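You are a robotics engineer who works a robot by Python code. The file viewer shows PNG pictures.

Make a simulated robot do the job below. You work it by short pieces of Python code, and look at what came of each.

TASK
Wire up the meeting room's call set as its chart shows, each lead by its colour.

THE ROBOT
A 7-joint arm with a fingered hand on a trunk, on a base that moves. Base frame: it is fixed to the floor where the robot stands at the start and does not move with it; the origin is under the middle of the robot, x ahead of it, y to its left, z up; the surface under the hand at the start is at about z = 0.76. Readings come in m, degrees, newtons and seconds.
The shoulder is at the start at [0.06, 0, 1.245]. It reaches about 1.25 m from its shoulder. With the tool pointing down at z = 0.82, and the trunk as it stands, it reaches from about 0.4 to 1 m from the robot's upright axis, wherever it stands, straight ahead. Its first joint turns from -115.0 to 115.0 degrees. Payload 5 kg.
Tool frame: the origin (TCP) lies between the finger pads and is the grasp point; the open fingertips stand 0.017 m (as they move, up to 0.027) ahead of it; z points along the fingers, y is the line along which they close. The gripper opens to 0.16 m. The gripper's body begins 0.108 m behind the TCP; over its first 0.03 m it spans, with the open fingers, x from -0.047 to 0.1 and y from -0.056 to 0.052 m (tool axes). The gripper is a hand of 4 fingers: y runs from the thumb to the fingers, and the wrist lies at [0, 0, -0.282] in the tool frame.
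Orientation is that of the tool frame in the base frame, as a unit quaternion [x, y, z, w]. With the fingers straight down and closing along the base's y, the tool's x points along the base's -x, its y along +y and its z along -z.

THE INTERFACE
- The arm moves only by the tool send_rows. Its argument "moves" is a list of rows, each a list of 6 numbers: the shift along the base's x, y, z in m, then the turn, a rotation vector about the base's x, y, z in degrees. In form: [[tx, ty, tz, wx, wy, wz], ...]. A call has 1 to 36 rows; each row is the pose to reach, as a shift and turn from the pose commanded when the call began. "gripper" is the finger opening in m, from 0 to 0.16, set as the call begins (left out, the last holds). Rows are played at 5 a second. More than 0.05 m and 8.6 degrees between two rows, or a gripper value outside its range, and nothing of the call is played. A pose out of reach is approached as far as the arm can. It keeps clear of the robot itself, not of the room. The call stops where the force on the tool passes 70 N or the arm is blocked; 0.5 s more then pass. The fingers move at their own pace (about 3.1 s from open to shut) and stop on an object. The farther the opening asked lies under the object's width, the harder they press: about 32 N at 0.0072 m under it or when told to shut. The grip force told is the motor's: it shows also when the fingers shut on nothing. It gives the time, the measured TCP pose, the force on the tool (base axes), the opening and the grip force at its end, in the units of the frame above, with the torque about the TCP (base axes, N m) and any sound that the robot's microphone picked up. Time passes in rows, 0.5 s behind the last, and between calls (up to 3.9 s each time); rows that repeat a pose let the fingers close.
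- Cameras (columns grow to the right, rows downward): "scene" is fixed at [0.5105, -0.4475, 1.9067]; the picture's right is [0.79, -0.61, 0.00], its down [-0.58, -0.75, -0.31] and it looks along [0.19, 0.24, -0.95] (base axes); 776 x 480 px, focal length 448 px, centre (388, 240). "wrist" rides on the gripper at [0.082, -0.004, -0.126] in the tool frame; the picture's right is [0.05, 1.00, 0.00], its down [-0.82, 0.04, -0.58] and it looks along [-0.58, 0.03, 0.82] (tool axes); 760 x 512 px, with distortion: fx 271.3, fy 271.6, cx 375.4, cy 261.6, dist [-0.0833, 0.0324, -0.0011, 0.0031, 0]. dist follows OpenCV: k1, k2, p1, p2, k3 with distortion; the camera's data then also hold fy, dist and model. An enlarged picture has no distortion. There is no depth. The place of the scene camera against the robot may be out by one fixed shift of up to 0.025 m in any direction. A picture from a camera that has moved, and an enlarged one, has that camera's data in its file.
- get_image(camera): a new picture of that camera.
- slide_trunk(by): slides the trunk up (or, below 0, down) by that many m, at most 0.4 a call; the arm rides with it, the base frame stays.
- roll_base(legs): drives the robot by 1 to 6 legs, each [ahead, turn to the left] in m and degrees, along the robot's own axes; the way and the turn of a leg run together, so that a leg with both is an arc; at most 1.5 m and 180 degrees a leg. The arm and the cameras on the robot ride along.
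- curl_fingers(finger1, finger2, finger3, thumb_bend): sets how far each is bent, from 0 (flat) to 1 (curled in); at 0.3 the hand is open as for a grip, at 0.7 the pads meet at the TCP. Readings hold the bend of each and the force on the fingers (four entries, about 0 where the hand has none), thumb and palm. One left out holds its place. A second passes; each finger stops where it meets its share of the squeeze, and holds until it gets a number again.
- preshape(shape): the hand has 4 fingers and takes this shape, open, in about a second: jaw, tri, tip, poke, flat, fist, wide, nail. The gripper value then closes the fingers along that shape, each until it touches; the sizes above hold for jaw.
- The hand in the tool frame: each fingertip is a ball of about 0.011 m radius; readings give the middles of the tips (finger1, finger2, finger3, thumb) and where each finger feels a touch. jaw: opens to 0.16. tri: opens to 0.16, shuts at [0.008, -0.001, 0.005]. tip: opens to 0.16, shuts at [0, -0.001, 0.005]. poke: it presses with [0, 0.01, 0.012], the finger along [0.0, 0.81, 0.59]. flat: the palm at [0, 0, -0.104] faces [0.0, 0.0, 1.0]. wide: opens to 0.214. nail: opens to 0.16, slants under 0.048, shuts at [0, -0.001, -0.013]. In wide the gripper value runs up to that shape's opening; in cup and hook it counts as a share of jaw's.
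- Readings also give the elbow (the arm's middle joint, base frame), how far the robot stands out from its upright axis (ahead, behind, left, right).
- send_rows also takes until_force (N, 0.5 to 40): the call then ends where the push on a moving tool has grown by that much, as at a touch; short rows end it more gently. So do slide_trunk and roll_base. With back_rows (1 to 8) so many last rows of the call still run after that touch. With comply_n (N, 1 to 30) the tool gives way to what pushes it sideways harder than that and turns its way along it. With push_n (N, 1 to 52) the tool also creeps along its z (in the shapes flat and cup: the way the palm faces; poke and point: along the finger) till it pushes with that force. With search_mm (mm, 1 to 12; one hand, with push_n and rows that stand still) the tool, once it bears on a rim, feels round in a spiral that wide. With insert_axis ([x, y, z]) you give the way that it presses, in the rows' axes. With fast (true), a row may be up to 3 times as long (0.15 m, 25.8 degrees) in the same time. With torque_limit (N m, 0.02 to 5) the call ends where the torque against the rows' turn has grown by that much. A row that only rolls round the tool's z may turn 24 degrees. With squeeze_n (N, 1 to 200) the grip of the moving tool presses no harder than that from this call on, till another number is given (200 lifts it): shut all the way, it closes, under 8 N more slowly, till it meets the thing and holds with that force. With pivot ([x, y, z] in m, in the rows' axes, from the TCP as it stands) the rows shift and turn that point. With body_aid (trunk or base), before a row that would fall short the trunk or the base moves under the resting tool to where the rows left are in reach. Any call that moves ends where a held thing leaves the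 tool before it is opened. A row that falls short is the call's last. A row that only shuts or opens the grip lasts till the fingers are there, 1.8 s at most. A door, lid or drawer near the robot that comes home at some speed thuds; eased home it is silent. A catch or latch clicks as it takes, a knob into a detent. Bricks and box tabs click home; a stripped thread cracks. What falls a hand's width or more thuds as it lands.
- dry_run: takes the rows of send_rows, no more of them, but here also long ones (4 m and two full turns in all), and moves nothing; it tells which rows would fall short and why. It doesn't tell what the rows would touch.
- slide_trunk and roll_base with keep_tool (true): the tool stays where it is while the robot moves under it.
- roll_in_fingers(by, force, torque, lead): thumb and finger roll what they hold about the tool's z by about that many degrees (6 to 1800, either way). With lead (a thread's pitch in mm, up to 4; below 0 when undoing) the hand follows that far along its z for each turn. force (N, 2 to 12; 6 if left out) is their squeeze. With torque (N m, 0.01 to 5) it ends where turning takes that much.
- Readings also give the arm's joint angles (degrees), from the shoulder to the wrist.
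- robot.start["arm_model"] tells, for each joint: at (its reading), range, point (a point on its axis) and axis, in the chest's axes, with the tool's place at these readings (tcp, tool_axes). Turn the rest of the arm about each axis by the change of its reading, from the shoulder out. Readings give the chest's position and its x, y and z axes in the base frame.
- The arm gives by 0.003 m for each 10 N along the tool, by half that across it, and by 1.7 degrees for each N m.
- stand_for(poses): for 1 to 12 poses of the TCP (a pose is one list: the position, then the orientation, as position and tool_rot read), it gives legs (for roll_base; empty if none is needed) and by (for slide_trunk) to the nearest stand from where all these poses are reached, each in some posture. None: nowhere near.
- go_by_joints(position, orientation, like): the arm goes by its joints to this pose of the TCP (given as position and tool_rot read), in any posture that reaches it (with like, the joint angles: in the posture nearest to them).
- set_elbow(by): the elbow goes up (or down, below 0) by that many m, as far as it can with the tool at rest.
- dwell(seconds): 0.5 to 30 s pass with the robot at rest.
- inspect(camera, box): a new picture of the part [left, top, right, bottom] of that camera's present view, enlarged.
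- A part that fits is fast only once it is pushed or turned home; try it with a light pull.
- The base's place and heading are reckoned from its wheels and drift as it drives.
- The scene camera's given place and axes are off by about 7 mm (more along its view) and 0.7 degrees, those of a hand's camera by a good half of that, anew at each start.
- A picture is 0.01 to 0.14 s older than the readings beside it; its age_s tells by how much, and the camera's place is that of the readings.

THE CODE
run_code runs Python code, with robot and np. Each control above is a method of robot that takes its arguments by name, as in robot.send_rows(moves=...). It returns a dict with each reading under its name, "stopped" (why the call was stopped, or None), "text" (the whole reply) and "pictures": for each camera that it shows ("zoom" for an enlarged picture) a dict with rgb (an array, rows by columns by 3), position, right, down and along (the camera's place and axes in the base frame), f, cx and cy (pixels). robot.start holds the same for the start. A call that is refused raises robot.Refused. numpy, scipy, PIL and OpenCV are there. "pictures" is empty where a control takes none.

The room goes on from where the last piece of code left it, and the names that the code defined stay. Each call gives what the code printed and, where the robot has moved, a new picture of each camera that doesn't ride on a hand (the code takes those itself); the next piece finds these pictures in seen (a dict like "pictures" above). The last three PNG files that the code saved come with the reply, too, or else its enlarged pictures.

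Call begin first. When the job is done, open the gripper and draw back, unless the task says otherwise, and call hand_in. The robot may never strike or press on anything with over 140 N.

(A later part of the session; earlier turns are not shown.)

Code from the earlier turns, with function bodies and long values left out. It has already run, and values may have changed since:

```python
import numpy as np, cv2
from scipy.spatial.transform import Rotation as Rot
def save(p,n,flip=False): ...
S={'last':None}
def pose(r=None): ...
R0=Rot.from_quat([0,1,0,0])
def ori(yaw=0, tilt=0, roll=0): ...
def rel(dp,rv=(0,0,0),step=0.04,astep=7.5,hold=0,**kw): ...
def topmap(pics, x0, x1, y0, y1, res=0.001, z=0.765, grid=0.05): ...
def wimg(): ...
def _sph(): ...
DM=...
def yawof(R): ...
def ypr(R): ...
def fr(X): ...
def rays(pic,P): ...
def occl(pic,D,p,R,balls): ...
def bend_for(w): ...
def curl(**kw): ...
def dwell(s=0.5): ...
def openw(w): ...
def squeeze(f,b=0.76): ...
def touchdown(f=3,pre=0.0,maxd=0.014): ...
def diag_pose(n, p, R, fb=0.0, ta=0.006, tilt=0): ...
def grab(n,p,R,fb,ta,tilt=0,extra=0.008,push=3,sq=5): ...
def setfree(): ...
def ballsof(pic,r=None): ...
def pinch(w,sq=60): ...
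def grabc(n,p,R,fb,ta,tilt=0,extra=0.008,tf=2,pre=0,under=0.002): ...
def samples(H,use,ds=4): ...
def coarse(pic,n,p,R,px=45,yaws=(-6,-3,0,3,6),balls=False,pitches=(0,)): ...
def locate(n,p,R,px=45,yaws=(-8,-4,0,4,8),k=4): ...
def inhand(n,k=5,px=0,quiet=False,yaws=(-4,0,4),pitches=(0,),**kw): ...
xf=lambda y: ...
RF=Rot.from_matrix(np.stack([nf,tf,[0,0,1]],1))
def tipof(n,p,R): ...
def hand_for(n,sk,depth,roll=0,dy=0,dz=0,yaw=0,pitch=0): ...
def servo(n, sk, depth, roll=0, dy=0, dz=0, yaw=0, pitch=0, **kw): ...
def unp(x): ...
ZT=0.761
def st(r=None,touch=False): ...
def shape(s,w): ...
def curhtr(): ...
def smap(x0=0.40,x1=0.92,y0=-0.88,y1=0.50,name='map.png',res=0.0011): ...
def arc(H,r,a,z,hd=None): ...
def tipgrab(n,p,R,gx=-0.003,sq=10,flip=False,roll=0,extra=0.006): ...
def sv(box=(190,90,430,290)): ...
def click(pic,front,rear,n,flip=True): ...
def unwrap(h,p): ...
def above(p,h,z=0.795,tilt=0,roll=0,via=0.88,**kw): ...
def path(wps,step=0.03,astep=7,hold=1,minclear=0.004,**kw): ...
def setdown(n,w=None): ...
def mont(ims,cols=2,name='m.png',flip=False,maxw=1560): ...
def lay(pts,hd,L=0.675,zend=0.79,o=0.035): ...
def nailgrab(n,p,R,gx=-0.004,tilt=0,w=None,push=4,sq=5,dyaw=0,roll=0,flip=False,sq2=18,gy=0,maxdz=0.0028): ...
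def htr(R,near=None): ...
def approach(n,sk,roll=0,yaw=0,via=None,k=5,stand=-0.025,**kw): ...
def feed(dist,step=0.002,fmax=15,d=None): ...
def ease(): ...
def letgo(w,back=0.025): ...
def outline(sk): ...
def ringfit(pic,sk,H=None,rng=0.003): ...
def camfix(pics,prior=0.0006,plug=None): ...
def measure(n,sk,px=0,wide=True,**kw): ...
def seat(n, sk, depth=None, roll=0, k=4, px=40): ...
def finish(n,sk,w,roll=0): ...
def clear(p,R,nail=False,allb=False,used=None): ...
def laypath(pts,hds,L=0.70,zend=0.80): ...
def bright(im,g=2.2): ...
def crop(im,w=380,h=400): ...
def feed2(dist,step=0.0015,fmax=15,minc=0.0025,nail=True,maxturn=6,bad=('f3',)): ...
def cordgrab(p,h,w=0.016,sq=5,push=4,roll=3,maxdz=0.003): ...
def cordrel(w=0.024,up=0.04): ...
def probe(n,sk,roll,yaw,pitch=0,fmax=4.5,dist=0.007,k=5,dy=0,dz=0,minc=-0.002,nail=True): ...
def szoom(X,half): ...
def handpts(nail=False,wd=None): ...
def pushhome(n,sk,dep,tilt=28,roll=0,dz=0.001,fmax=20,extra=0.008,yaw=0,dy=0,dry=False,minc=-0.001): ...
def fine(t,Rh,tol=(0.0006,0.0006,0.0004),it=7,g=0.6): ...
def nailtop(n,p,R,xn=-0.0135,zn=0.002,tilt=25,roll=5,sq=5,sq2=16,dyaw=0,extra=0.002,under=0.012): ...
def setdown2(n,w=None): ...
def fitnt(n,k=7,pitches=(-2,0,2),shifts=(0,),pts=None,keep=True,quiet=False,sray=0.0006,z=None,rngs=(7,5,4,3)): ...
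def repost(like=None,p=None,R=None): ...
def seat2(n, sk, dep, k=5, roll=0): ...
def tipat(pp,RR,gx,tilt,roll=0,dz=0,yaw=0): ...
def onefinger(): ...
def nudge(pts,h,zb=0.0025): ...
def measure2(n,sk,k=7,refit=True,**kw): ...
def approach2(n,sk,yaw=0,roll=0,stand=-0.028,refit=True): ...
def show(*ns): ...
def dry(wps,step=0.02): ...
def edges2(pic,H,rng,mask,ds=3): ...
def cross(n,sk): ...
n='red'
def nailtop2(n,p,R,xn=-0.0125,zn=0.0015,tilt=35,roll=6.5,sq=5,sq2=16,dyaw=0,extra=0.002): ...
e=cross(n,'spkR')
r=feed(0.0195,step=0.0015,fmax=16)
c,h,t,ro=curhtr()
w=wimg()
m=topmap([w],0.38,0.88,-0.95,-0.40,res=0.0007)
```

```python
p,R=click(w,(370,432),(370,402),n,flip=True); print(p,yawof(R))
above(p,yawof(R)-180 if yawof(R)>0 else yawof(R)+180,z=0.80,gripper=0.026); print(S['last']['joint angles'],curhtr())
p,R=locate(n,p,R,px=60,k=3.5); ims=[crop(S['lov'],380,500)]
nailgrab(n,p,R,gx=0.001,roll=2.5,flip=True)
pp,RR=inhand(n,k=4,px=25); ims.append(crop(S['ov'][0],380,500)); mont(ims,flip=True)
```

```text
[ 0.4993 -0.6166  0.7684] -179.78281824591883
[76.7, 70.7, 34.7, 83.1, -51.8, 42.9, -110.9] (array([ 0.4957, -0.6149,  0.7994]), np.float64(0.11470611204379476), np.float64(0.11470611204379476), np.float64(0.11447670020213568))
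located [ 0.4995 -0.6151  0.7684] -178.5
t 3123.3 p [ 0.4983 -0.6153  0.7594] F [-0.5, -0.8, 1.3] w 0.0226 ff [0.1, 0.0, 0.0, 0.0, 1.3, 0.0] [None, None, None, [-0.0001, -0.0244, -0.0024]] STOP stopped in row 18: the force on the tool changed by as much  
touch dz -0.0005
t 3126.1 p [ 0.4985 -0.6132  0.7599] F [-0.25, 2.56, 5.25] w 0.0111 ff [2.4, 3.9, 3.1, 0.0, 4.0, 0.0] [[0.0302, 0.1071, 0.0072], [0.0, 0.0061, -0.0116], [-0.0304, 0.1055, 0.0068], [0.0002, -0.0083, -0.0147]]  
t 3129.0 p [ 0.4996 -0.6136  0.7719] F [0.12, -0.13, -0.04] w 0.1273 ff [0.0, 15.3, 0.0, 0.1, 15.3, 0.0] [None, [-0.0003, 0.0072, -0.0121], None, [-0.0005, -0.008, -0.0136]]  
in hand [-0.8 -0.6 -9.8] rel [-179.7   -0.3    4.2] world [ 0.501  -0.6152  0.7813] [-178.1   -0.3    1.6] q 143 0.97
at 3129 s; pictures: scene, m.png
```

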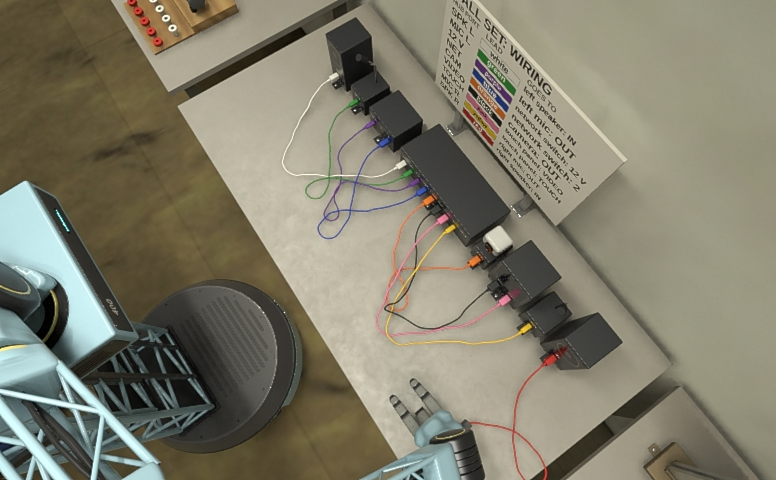

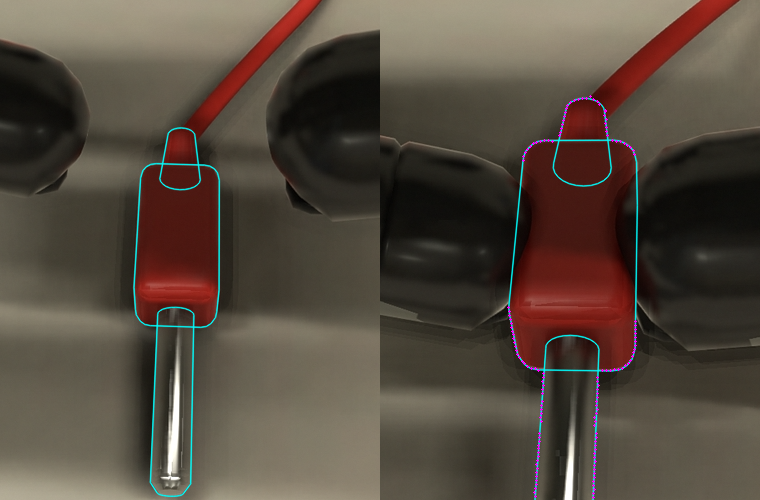

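```python
path([([0.52,-0.64,0.90],-10,0,0),([0.56,-0.69,1.05],-45,0,0),([0.57,-0.69,1.18],-90,0,0)],step=0.015); dwell(1); st(); print(S['last']['joint angles'])
w=wimg(); save(w['rgb'][::-1,::-1],'w.png')
```

```text
t 3137.0 p [ 0.5679 -0.6904  1.1802] F [-0.17, 0.09, -0.19] w 0.129 ff [0.0, 15.2, 0.0, 0.0, 15.2, 0.1]   
[66.7, 51.7, 27.8, 58.9, -22.6, 74.2, -41.6]
at 3137 s; pictures: scene, w.png
```

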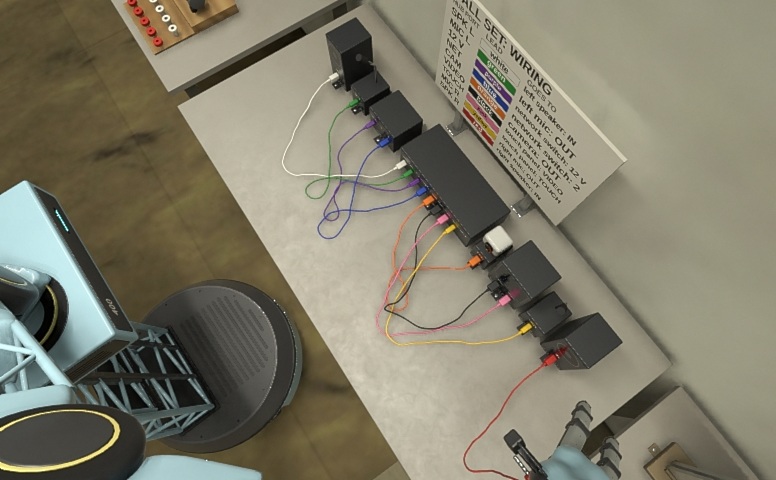

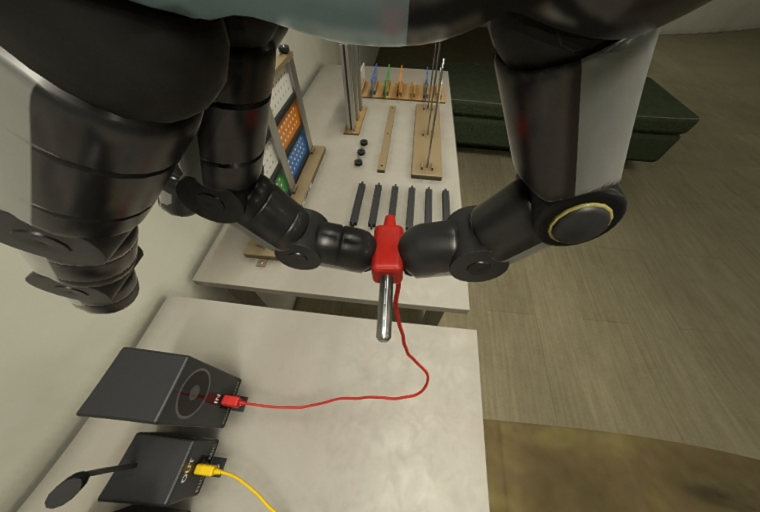

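```python
path([([0.50,-0.68,1.08],-125,0,0),([0.47,-0.60,0.97],-160,0,0),([0.54,-0.57,0.88],-180,0,2),([0.63,-0.565,0.79],-182,0,3.5)],step=0.014); dwell(); st(); print(S['last']['joint angles'])
p,R=setdown(n); w=wimg(); mont([crop(S['lov'],380,500),w['rgb']],flip=True)
```

```text
t 3146.7 p [ 0.6304 -0.5641  0.7888] F [-0.04, 0.04, -0.46] w 0.129 ff [0.0, 15.3, 0.0, 0.0, 15.2, 0.0]   
[44.0, 68.3, 0.4, 74.8, -5.4, 34.6, 52.5]
t 3149.5 p [ 0.6302 -0.5656  0.7591] F [0.5, -0.2, 0.5] w 0.1289 ff [0.1, 15.9, 0.0, 0.0, 16.9, 0.1]  STOP stopped in row 7: the force on the tool changed by as much a 
located [ 0.6266 -0.5619  0.7684] 8.3
at 3153 s; pictures: scene, m.png
```

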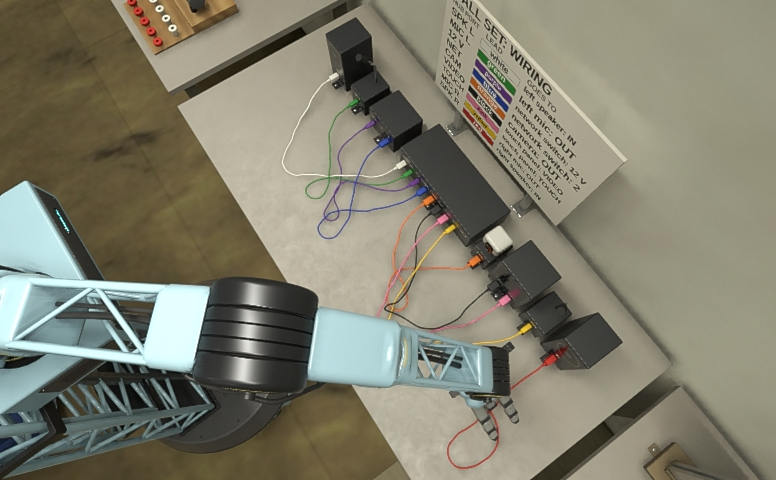

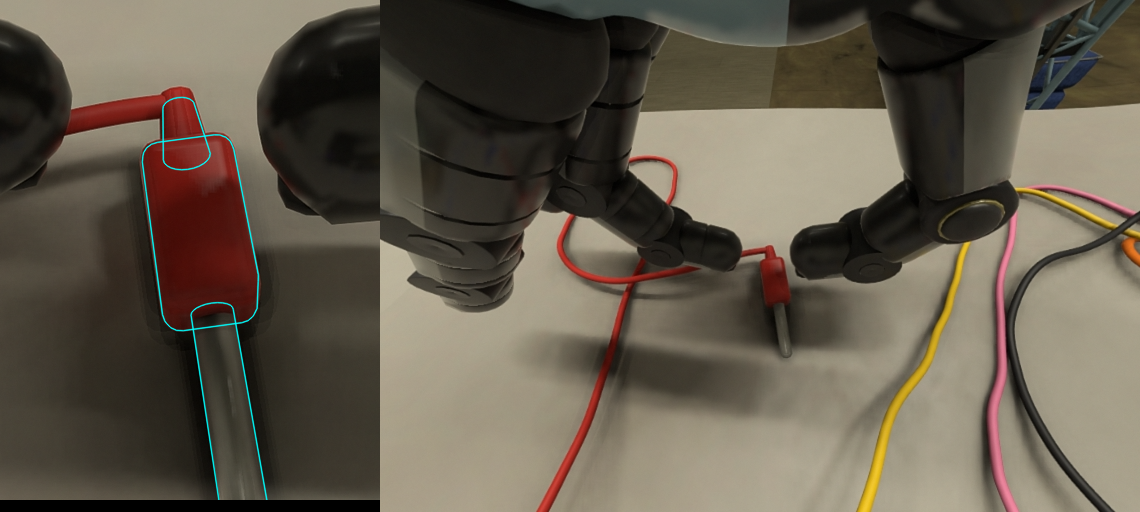

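```python
print(pose()[0]); pB,RB=p.copy(),R
path([([0.62,-0.54,0.88],-182,0,0),([0.55,-0.42,0.97],-182,0,0)],step=0.02,gripper=0.026); dwell()
w=wimg(); save(w['rgb'][::-1,::-1],'w.png'); save(topmap([w],0.40,0.86,-0.80,-0.15,res=0.0007),'left.png')
```

```text
[ 0.6311 -0.5654  0.7953]
at 3156 s; pictures: scene, w.png, left.png
```

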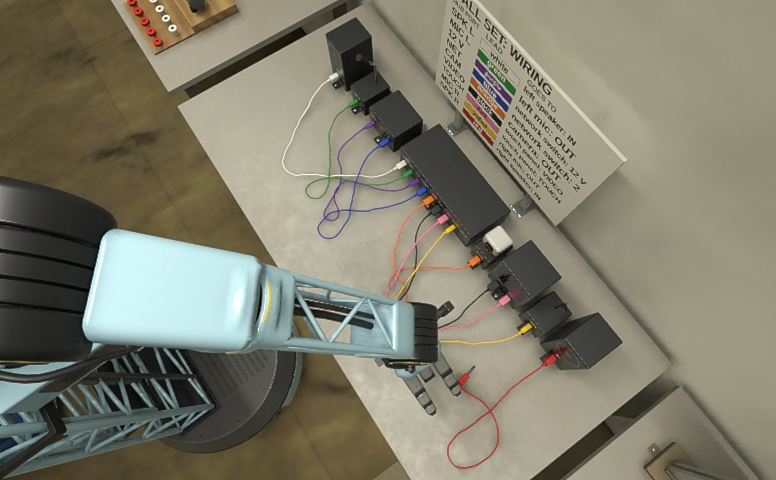

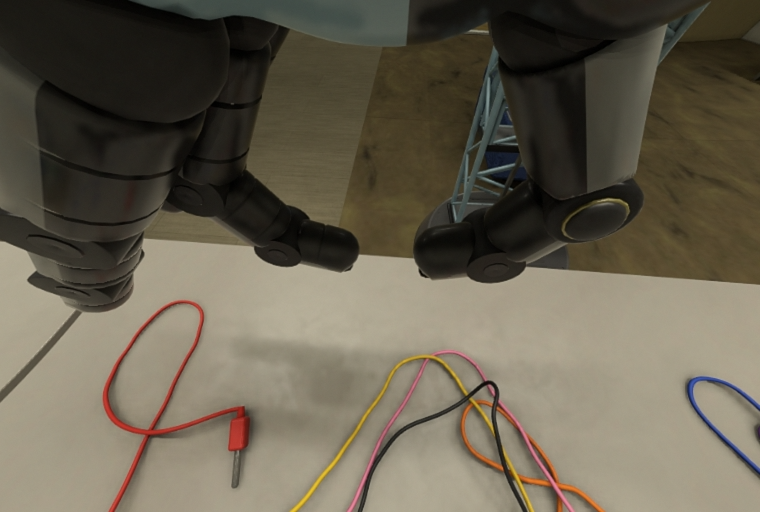

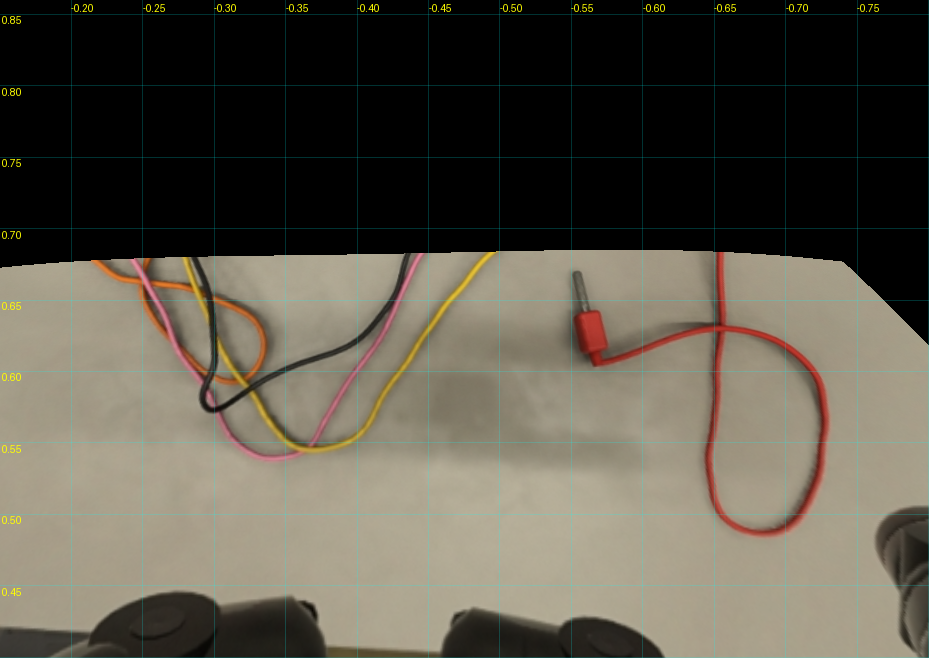

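```python
print(set(handpts(True)[1]))
above(pB,yawof(RB)-180,z=0.80,via=0.9,gripper=0.026)
p,R=locate(n,pB,RB,px=40,k=3.5); ims=[crop(S['lov'],380,500)]
nailgrab(n,p,R,gx=0.002,roll=2.5,flip=True,maxdz=0.004)
pp,RR=inhand(n,k=4,px=25,pitches=(-4,0,4,8)); ims.append(crop(S['ov'][0],380,500)); mont(ims,flip=True)
```

```text
{'palm', 'f3', 'thn', 'wrist', 'f2n', 'f1', 'th', 'cam', 'f2'}
located [ 0.6271 -0.5616  0.7684] 8.9
t 3165.5 p [ 0.6279 -0.5634  0.7605] F [0.1, 0.6, 2.3] w 0.0236 ff [0.1, 0.0, 0.0, 0.0, 2.2, 0.1] [None, None, None, [-0.0009, -0.0244, -0.0022]] STOP stopped in row 19: the force on the tool changed by as much  
touch dz 0.0006
t 3168.3 p [ 0.6277 -0.565   0.7599] F [0.54, -1.76, 4.45] w 0.0108 ff [0.4, 4.3, 3.5, 0.1, 4.7, 0.0] [[0.0306, 0.1112, 0.0059], [0.0004, 0.0066, -0.0119], [-0.0295, 0.1079, 0.0056], [-0.0008, -0.0092, -0.0133]]  
t 3171.5 p [ 0.6281 -0.5625  0.7699] F [0.11, -0.21, -0.01] w 0.1283 ff [0.0, 16.3, 0.0, 0.0, 16.3, 0.0] [None, [-0.0001, 0.0069, -0.0121], None, [0.0001, -0.0081, -0.0143]]  
in hand [  1.5  -0.7 -11.6] rel [179.5   7.1   5.4] world [ 0.6293 -0.5609  0.781 ] [8.4 7.  2.8] q 159 0.99
at 3172 s; pictures: scene, m.png
```

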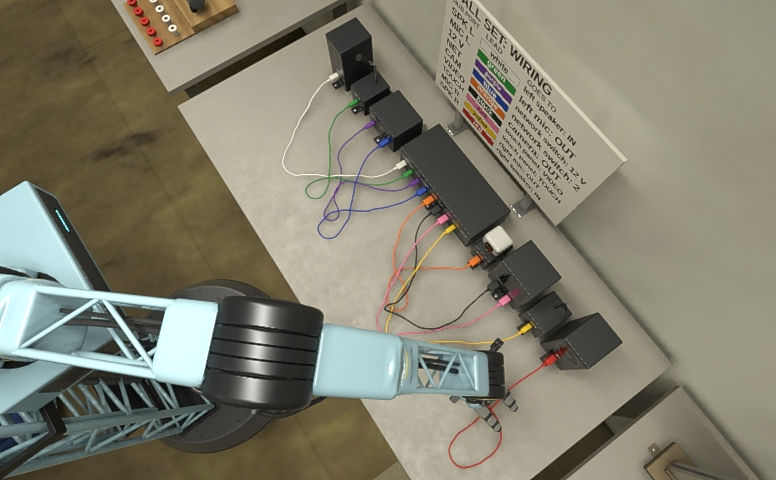

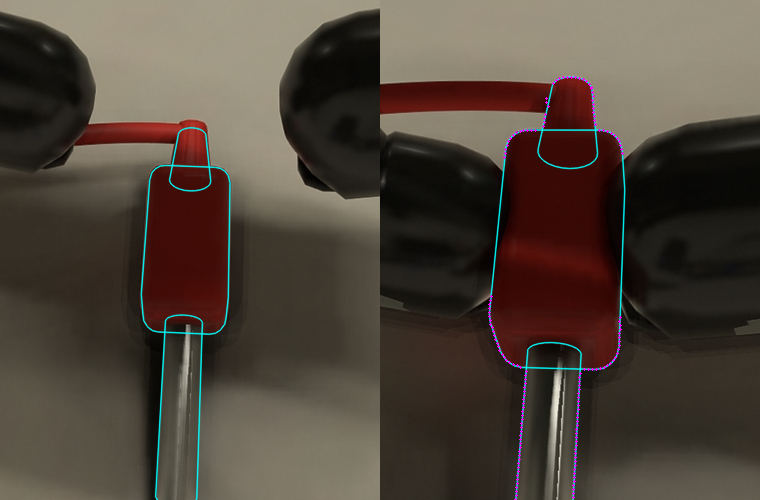

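```python
path([([0.60,-0.59,0.92],-175,0,0),([0.56,-0.63,1.10],-175,0,0),([0.55,-0.60,1.21],-175,0,0),([0.50,-0.53,1.19],-175,0,0)],step=0.015); dwell(1); st()
w=wimg(); save(w['rgb'][::-1,::-1],'w.png')
```

```text
t 3182.0 p [ 0.5008 -0.5303  1.1873] F [-0.14, 0.05, -0.25] w 0.1308 ff [0.0, 16.3, 0.0, 0.1, 16.2, 0.0]
at 3182 s; pictures: scene, w.png
```

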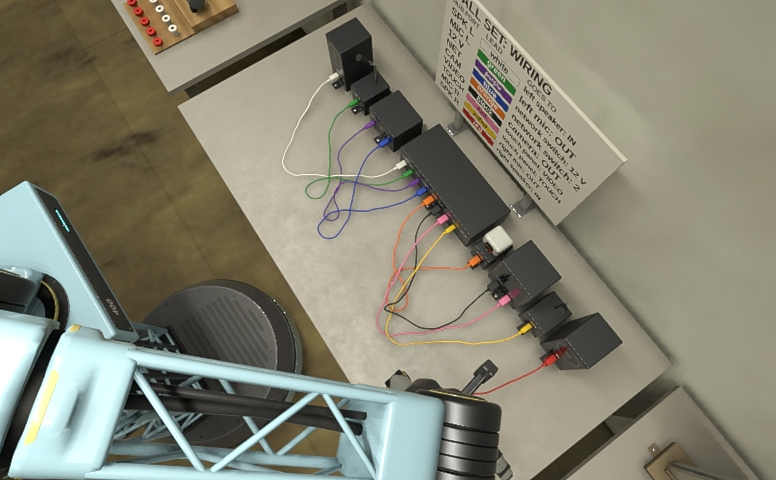

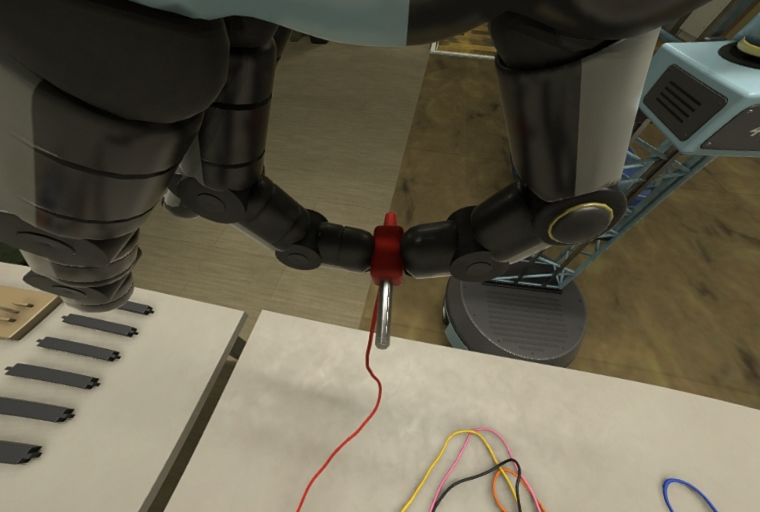

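```python
path([([0.475,-0.49,1.09],-178,0,0),([0.50,-0.49,0.97],-185,0,0),([0.59,-0.53,0.87],-190,0,2),([0.685,-0.565,0.795],-192,0,3.5)],step=0.014); dwell(); st(); print(S['last']['joint angles'])
w=wimg(); save(w['rgb'][::-1,::-1],'w.png')
```

```text
t 3191.3 p [ 0.6855 -0.5649  0.7984] F [0.13, -0.2, 0.12] w 0.1308 ff [0.0, 16.3, 0.0, 0.0, 16.3, 0.1]   
[39.4, 71.3, -3.2, 65.9, 0.0, 40.9, 61.3]
at 3191 s; pictures: scene, w.png
```

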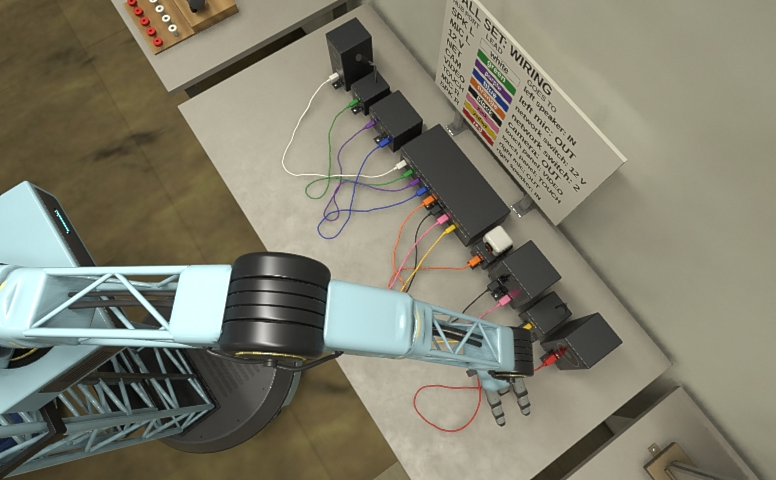

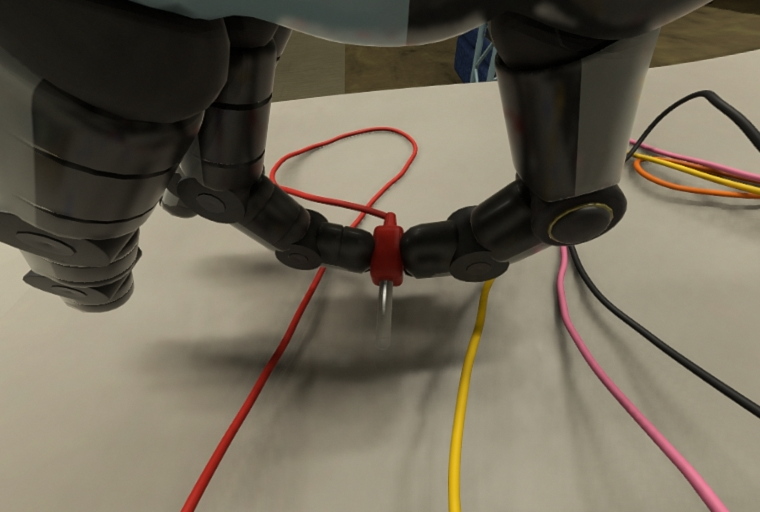

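```python
path([([0.70,-0.555,0.795],-165,0,3.5)],step=0.01,astep=5); dwell()
p,R=setdown(n); w=wimg(); mont([crop(S['lov'],380,500),w['rgb']],flip=True)
```

```text
t 3196.2 p [ 0.6993 -0.5545  0.7597] F [-1.2, -0.9, 0.6] w 0.1307 ff [0.1, 16.5, 0.1, 0.1, 17.8, 0.1]  STOP stopped in row 5: the force on the tool changed by as much a 
located [ 0.7088 -0.547   0.7684] 13.9
at 3199 s; pictures: scene, m.png
```

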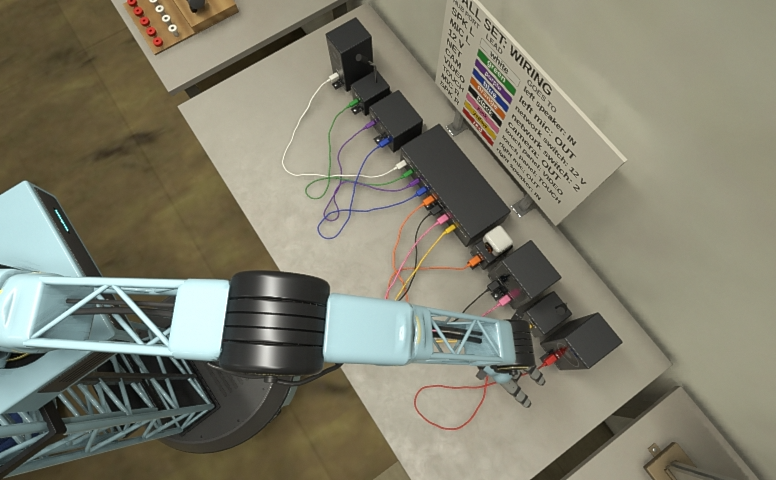

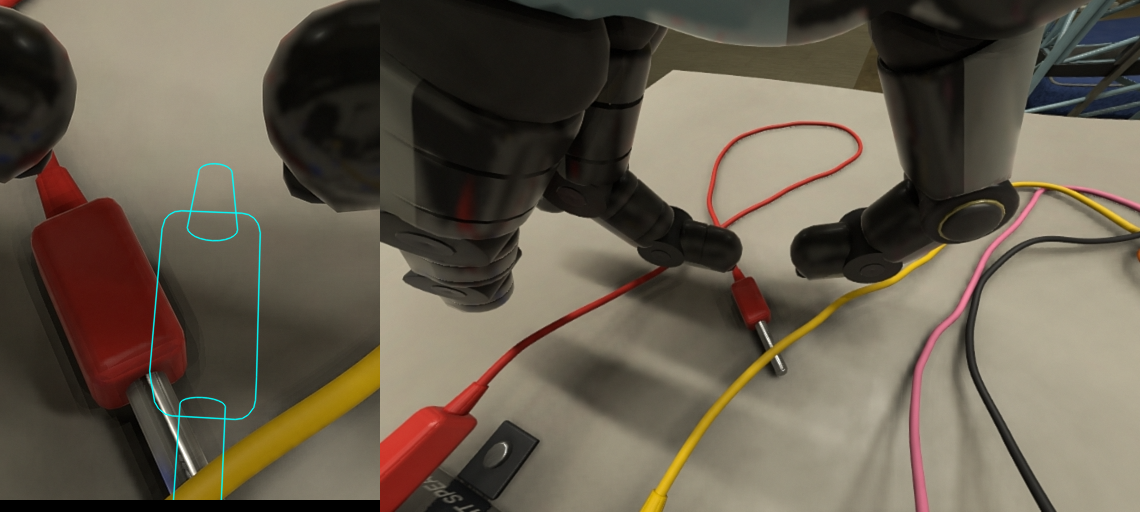

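```python
p,R=click(w,(380,320),(363,280),n,flip=True); print(p,yawof(R))
p,R=locate(n,p,R,px=25,k=3.5); mont([crop(S['lov'],380,500)],flip=True)
hd=yawof(R); Rh=ori(hd,35,6.5); t=p+R.apply([-0.0135,0,0.0012])-Rh.apply([0,-0.001,-0.0025]); print(t,clear(t,Rh,True,True))
print(robot.stand_for(poses=[list(map(float,np.r_[t,Rh.as_quat()]))])['text'])
c,h,ti,ro=curhtr()
print(dry([([0.68,-0.56,0.88],h,0,0),([0.66,-0.56,0.88],0,0,0),([0.69,-0.57,0.84],hd,35,6.5),(t,hd,35,6.5)],step=0.05))
```

```text
[ 0.7112 -0.5607  0.7684] 40.69287984255352
located [ 0.7113 -0.5619  0.7684] 42.4
[ 0.7016 -0.5691  0.7677] [(0.0379, 'th', 'plug spkR'), (0.0709, 'th', 'plug micR'), (0.0849, 'th', 'spkR'), (0.0923, 'th', 'micR')]
legs: [[0.0, -63.4], [0.1677, 0.0], [0.0, 63.4]]
by: 0.0
every row is in reach
fingertips at the last pose, as now bent (base frame): [[0.584, -0.487, 0.858], [0.667, -0.555, 0.86], [0.628, -0.459, 0.887], [0.693, -0.593, 0.858]]
at 3199 s; pictures: scene, m.png
```

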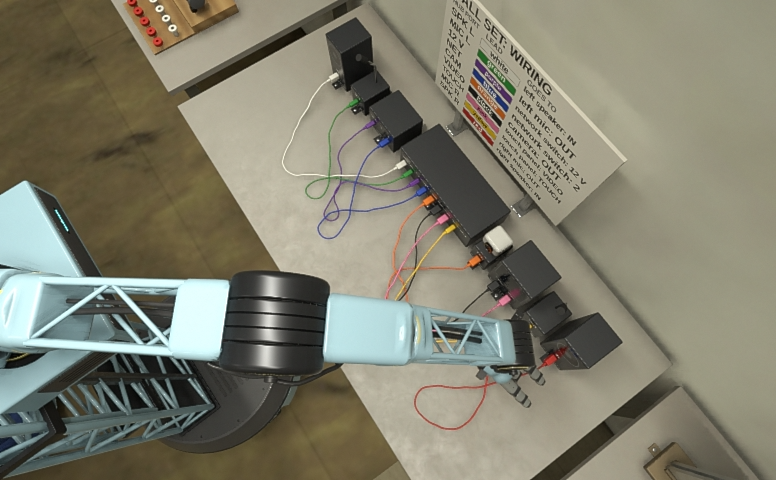

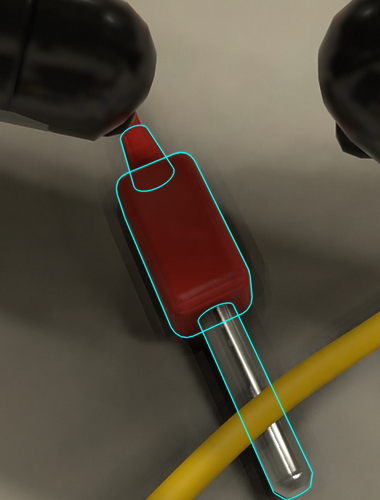

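```python
c,h,ti,ro=curhtr()
path([([0.68,-0.55,0.87],h,0,0),([0.62,-0.52,0.90],h+20,0,0),([0.62,-0.52,0.90],-10,0,0),([0.69,-0.555,0.86],20,0,4),([0.708,-0.562,0.80],20,0,4)],step=0.02,gripper=0.032); dwell(); print(S['last']['joint angles'])
p,R=locate(n,p,R,px=30,k=3.5); w=wimg(); mont([crop(S['lov'],380,500),w['rgb']],flip=True)
Rh=ori(20,0,4); t=p-Rh.apply([0,-0.001,-0.0125]); t[2]=ZT; print(clear(t,Rh,True,True))
```

```text
[59.6, 83.2, 43.7, 54.3, -49.8, 61.5, -130.6]
located [ 0.7101 -0.5614  0.7684] 42.6
[(0.0347, 'th', 'plug spkR'), (0.0577, 'palm', 'spkR'), (0.0578, 'palm', 'micRh'), (0.0658, 'th', 'plug micR')]
at 3208 s; pictures: scene, m.png
```

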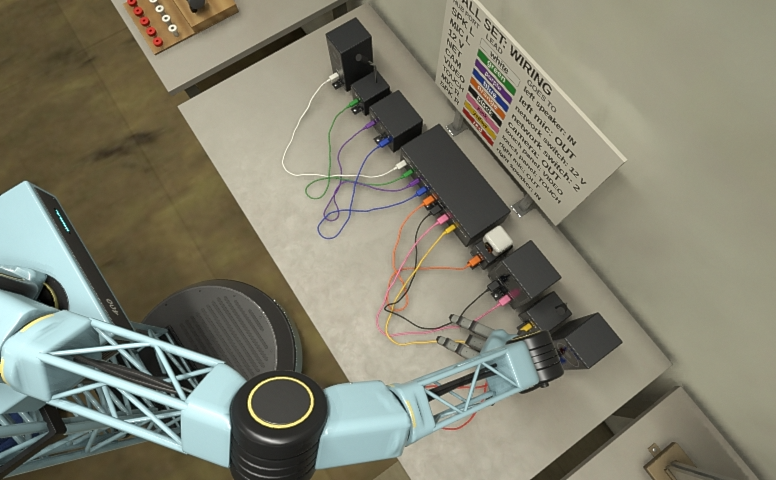

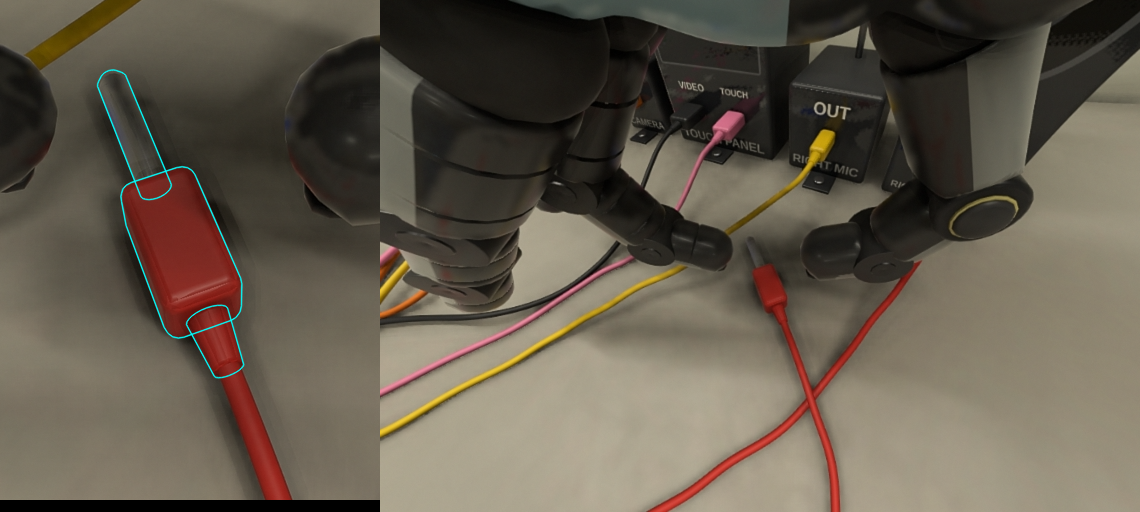

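```python
re_=p+R.apply([-0.024,0,0]); print('relief end',re_)
nailgrab(n,p,R,gx=0.0,roll=4,dyaw=22-yawof(R),w=0.032,maxdz=0.005)
S['ih']=(np.array([0.0,-0.001,-0.0095]),R0.inv()*Rot.from_euler('ZYX',[4,0,-4],degrees=True))
pp,RR=inhand(n,k=4,px=25,yaws=(-4,0,4,8,12)); ims=[crop(S['ov'][0],380,500)]
hd=5; Rp=Rot.from_euler('z',hd,degrees=True); pc=re_+[-0.004,-0.002,0]+Rp.apply([0.024,0,0]); pc[2]=0.781
q,Q=S['ih']; hh=hd-(yawof(RR)-curhtr()[1]); Rh=ori(hh,0,4); t=pc-Rh.apply(q); print(t,hh,clear(t,Rh,True,True))
path([(t,hh,0,4)],step=0.006,astep=4); dwell()
p,R=setdown(n); w=wimg(); ims+=[crop(S['lov'],380,500)]; mont(ims,flip=True); save(w['rgb'][::-1,::-1],'w.png')
```

```text
relief end [ 0.6924 -0.5777  0.7684]
t 3214.7 p [ 0.7084 -0.5607  0.7609] F [-0.9, -0.6, 0.5] w 0.0302 ff [0.0, 0.0, 0.1, 0.0, 1.1, 0.0] [None, None, None, [-0.0003, -0.029, -0.0018]] STOP stopped in row 19: the force on the tool changed by as much  
touch dz 0.0005
t 3217.8 p [ 0.709  -0.559   0.7605] F [-0.65, 1.27, 4.56] w 0.0117 ff [0.1, 4.0, 0.1, 0.0, 4.1, 0.0] [None, [-0.0015, 0.0064, -0.0137], None, [0.0016, -0.0087, -0.0125]]  
t 3220.7 p [ 0.7078 -0.5597  0.7711] F [-0.01, 0.06, -0.1] w 0.1308 ff [0.1, 15.6, 0.1, 0.0, 15.5, 0.0] [None, [-0.0018, 0.0067, -0.0106], None, [0.0022, -0.0091, -0.0111]]  
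in hand [-0.2 -1.3 -9.7] rel [ 5.2  1.5 -2.2] world [ 0.7092 -0.561   0.78  ] [27.3  1.   1.8] q 166 0.97
[ 0.7121 -0.5757  0.7714] -0.3057591422821915 [(0.0392, 'f3', 'plug tpT'), (0.0444, 'f3', 'plug tpV'), (0.0585, 'th', 'plug spkR'), (0.0623, 'wrist', 'micRh')]
t 3225.4 p [ 0.7124 -0.5762  0.7593] F [0.0, 0.5, 0.5] w 0.133 ff [0.1, 15.7, 0.1, 0.0, 16.2, 0.0]  STOP stopped in row 7: the force on the tool changed by as much a 
located [ 0.718  -0.5776  0.7684] 30.9
at 3228 s; pictures: scene, m.png, w.png
```

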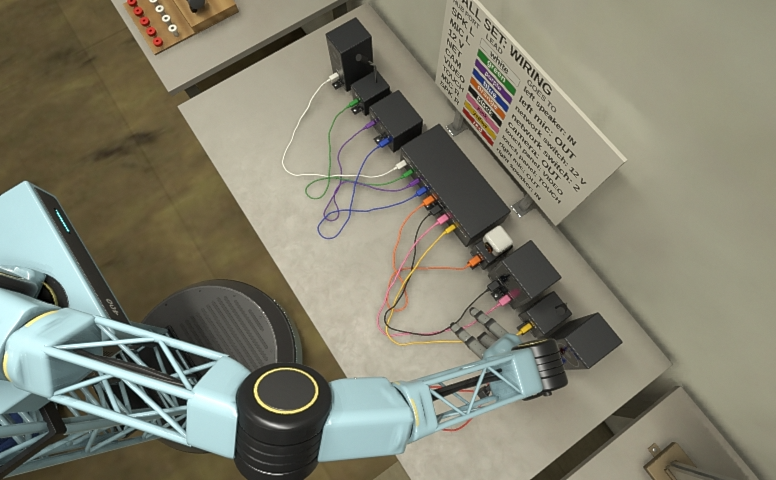

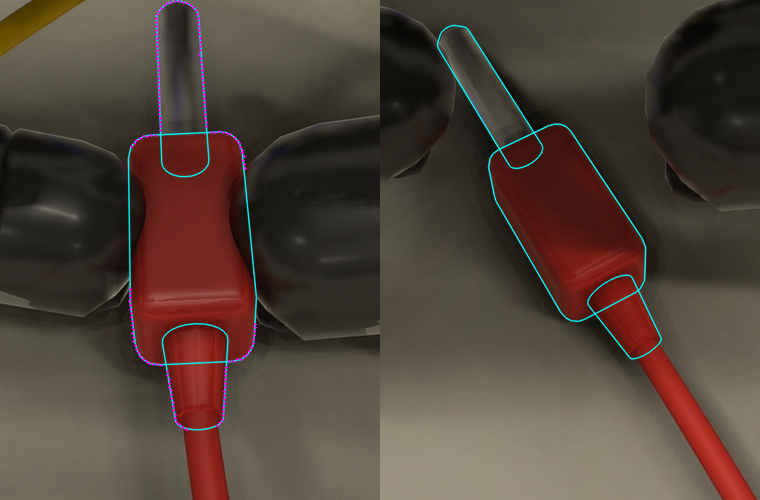

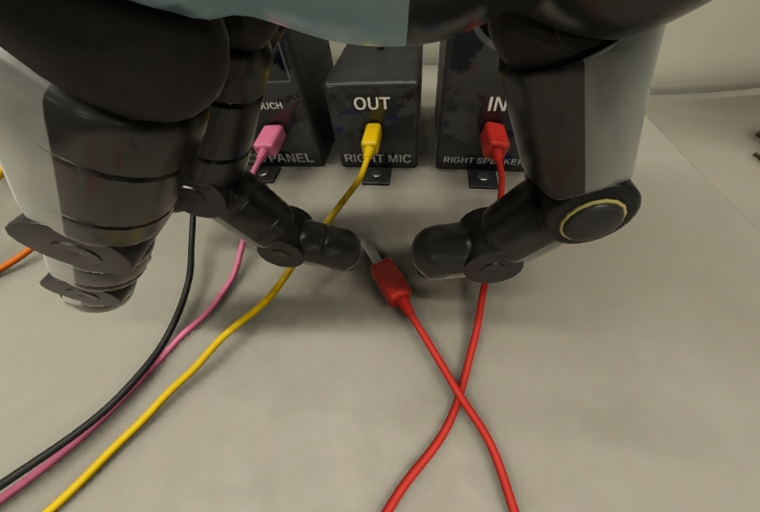

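```python
hd=yawof(R); Rh=ori(hd,35,6.5); t=p+R.apply([-0.0135,0,0.0012])-Rh.apply([0,-0.001,-0.0025]); print(t,clear(t,Rh,True,True))
tx=dry([(t+[0,0,0.04],hd,35,6.5),(t,hd,35,6.5)]); print(tx)
if tx.startswith('every row'):
    path([(t+[-0.003,-0.002,0.042],hd,35,6.5)],step=0.012,astep=4); dwell(); print(S['last']['joint angles'],S['last']['elbow'])
    p,R=locate(n,p,R,k=4); w=wimg(); mont([bright(crop(S['lov'],380,500),1.1),w['rgb']],flip=True)
```

```text
[ 0.707  -0.5827  0.7677] [(0.0477, 'th', 'plug spkR'), (0.0794, 'th', 'plug micR'), (0.093, 'th', 'spkR'), (0.1021, 'th', 'micR')]
every row is in reach
fingertips at the last pose, as now bent (base frame): [[0.615, -0.491, 0.777], [0.691, -0.567, 0.78], [0.66, -0.47, 0.811], [0.713, -0.607, 0.776]]
[77.1, 93.5, 62.8, 55.0, -37.3, 55.7, -162.6] [0.2096, -0.4748, 1.2172]
located [ 0.7168 -0.5773  0.7684] 30.7
at 3233 s; pictures: scene, m.png
```

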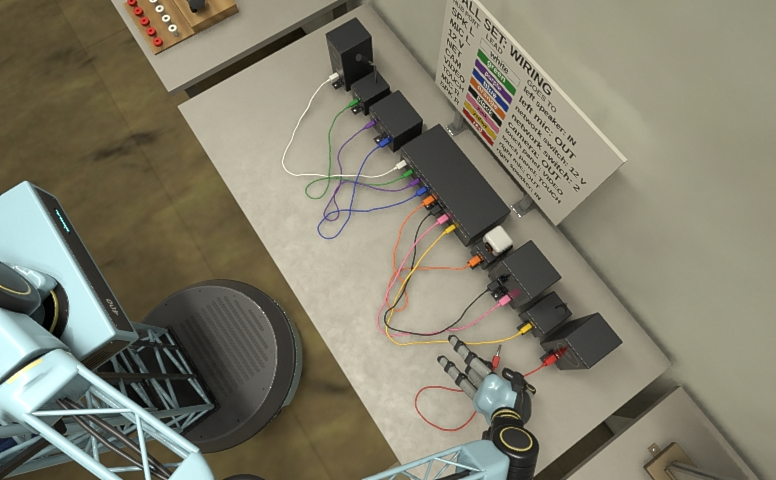

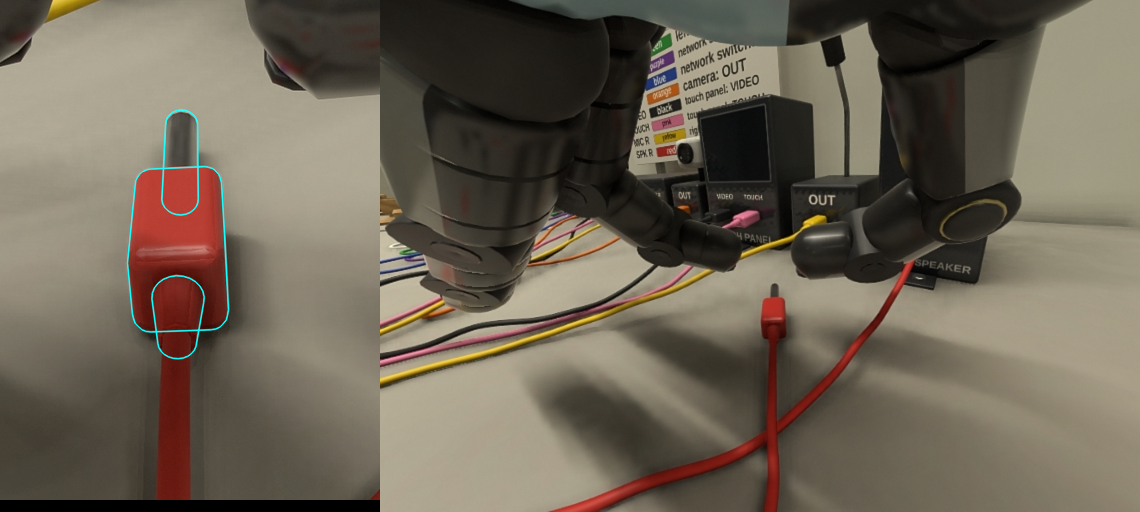

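```python
nailtop2(n,p,R,xn=-0.0135,zn=0.0012); print(S['last']['joint angles'])
rel([-0.008,-0.005,0.008],step=0.005,hold=2); curl(finger1=0,finger3=0)
S['ih']=(S['ih'][0]+[0,0,0.0006],S['ih'][1]); S['qray']=S['ih'][0].copy(); S['wt2']=[0.15,1.6,1.6]; S['thr']=3
pp,RR=fitnt(n,k=6,pitches=(-3,0,3,6,9),shifts=(-0.0007,0,0.0007),rngs=(12,7,5,4,3),sray=0.001); print(pp,ypr(RR))
mont([bright(crop(S['ov'][0],420,500),1.4),bright(crop(S['z']['rgb'],420,500),1.4)],flip=True)
for ro in (0,6,10,14,18):
    t,Rh=hand_for(n,'h9',DM[n]['ml'],ro); print(ro,np.round(htr(Rh),1),clear(t,Rh,True,True))
```

```text
t 3239.8 p [ 0.7057 -0.5821  0.7677] F [0.21, 0.04, 0.58] w 0.0164 ff [0.1, 0.1, 0.0, 0.1, 0.1, 0.0] None  
err [-0.1  0.3  0. ]
planned [-10.3  -1.5   6.1] [-0.  34.8 -6.5]
t 3241.9 p [ 0.7054 -0.5818  0.7696] F [-0.61, 0.2, 1.75] w 0.0065 ff [3.7, 4.6, 0.1, 0.0, 4.7, 0.0] [[0.0345, 0.1103, 0.0027], [-0.0048, 0.0065, -0.0016], None, [-0.0045, -0.0086, -0.0021]]  
t 3242.9 p [ 0.7052 -0.5819  0.77  ] F [-1.45, 1.26, 3.73] w 0.0054 ff [3.9, 13.8, 0.0, 0.0, 13.7, 0.1] [[0.0347, 0.1089, 0.0026], [-0.0051, 0.0062, -0.0025], None, [-0.0044, -0.0098, -0.0013]]  
t 3243.9 p [ 0.7045 -0.5828  0.7668] F [-0.25, 0.34, 1.58] w 0.1296 ff [0.0, 14.2, 0.0, 0.1, 14.1, 0.0] [None, [-0.0043, 0.0056, -0.0024], None, [-0.0033, -0.008, -0.0013]]  
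t 3245.0 p [ 0.7065 -0.5828  0.7802] F [0.0, -1.0, 0.6] w 0.1308 ff [0.0, 13.9, 0.0, 0.1, 13.9, 0.1] [None, [-0.0051, 0.0061, -0.0022], None, [-0.004, -0.009, -0.0002]]  
[[-0.0009, 0.0128, -0.0118], [0.0002, -0.0179, -0.0129]]
[76.5, 96.0, 63.6, 52.9, -38.9, 55.2, -163.4]
nt [-12.   -1.1   6.1] rel [-0.1 35.7 -0.2] n {'rel': 2, 'body': 89, 'metal': 20} q 0.98 pri [ 0.2 -2.4  0.9]
[ 0.7102 -0.5823  0.7907] [30.5  0.6  6.2]
0 [-3.2 35.7  0.2] [(-0.0017, 'f2', 'plug h8'), (-0.0, 'f3', 'hub'), (0.0032, 'f1', 'plug h5'), (0.0098, 'f2', 'plug h7')]
6 [-3.2 35.7  6.2] [(-0.0, 'f3', 'hub'), (0.0004, 'f2', 'plug h8'), (0.0022, 'f1', 'plug h5'), (0.0079, 'th', 'plug cam')]
10 [-3.2 35.7 10.2] [(0.0009, 'f3', 'hub'), (0.0016, 'f2', 'plug h8'), (0.0048, 'th', 'plug cam'), (0.0067, 'f1', 'plug h5')]
14 [-3.2 35.7 14.2] [(0.0012, 'th', 'plug cam'), (0.0029, 'f2', 'plug h8'), (0.0057, 'f3', 'hub'), (0.0134, 'f1', 'plug h5')]
18 [-3.2 35.7 18.2] [(-0.0022, 'th', 'plug cam'), (0.0043, 'f2', 'plug h8'), (0.0123, 'f3', 'hub'), (0.021, 'f1', 'plug h5')]
at 3247 s; pictures: scene, m.png
```

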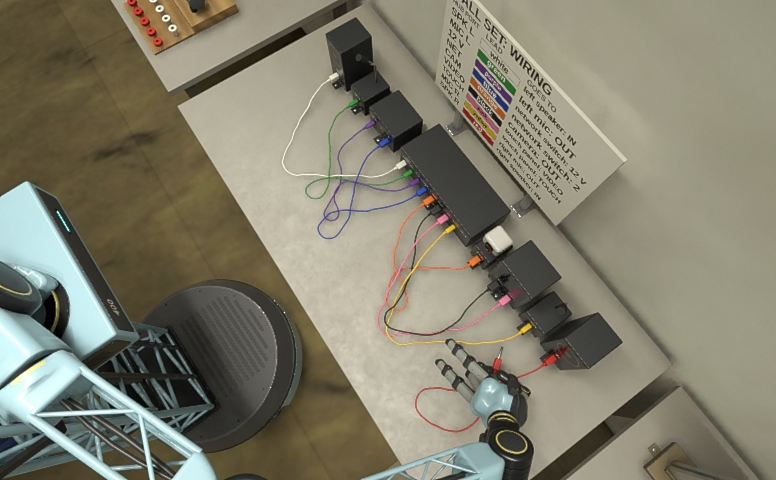

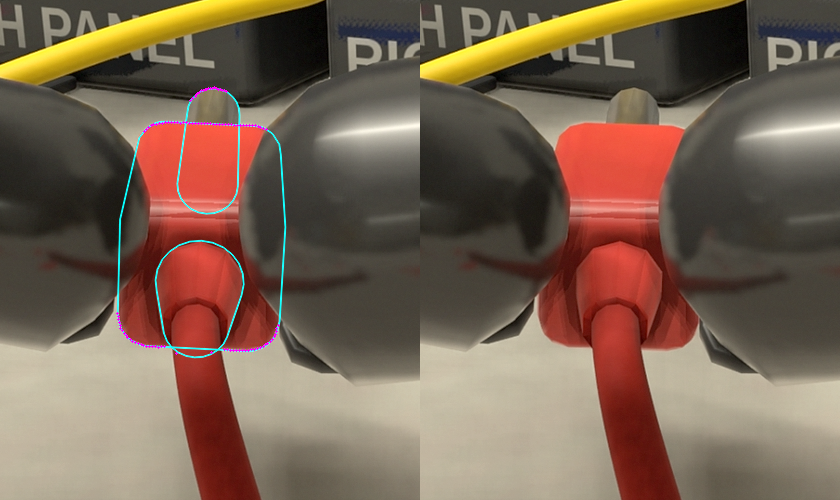

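```python
S['qray']=S['ih'][0].copy(); S['wt2']=[0.6,1.5,1.5]; S['thr']=2
t,Rh=hand_for(n,'h9',-0.028,12.5); h,ti,ro=htr(Rh); print(t,h,ti,ro)
path([([0.672,-0.595,0.80],24,ti,8),([0.665,-0.56,0.84],12,ti,10),([0.67,-0.42,0.845],4,ti,ro),([0.69,-0.30,0.84],h,ti,ro)],step=0.012,astep=4); dwell(); st(); print(S['last']['joint angles'])
pp,RR=fitnt(n,k=6,pitches=(-2,0,2,5),shifts=(-0.0007,0,0.0007),rngs=(9,6,4,3))
mont([bright(crop(S['ov'][0],420,500),1.4)],flip=True)
```

```text
[ 0.7657 -0.2781  0.7992] -3.242169326342693 35.71760621784754 12.652126004354637
t 3254.7 p [ 0.6889 -0.3013  0.84  ] F [-0.05, 0.0, -0.05] w 0.1315 ff [0.1, 13.7, 0.0, 0.0, 13.8, 0.0]   
[64.3, 63.8, 33.4, 112.0, -27.9, -9.6, -107.2]
nt [-11.9  -1.    6.2] rel [ 0.5 36.7  0.8] n {'rel': 3, 'body': 86, 'metal': 47} q 0.99 pri [ 0.3 -2.3  0. ]
at 3255 s; pictures: scene, m.png
```

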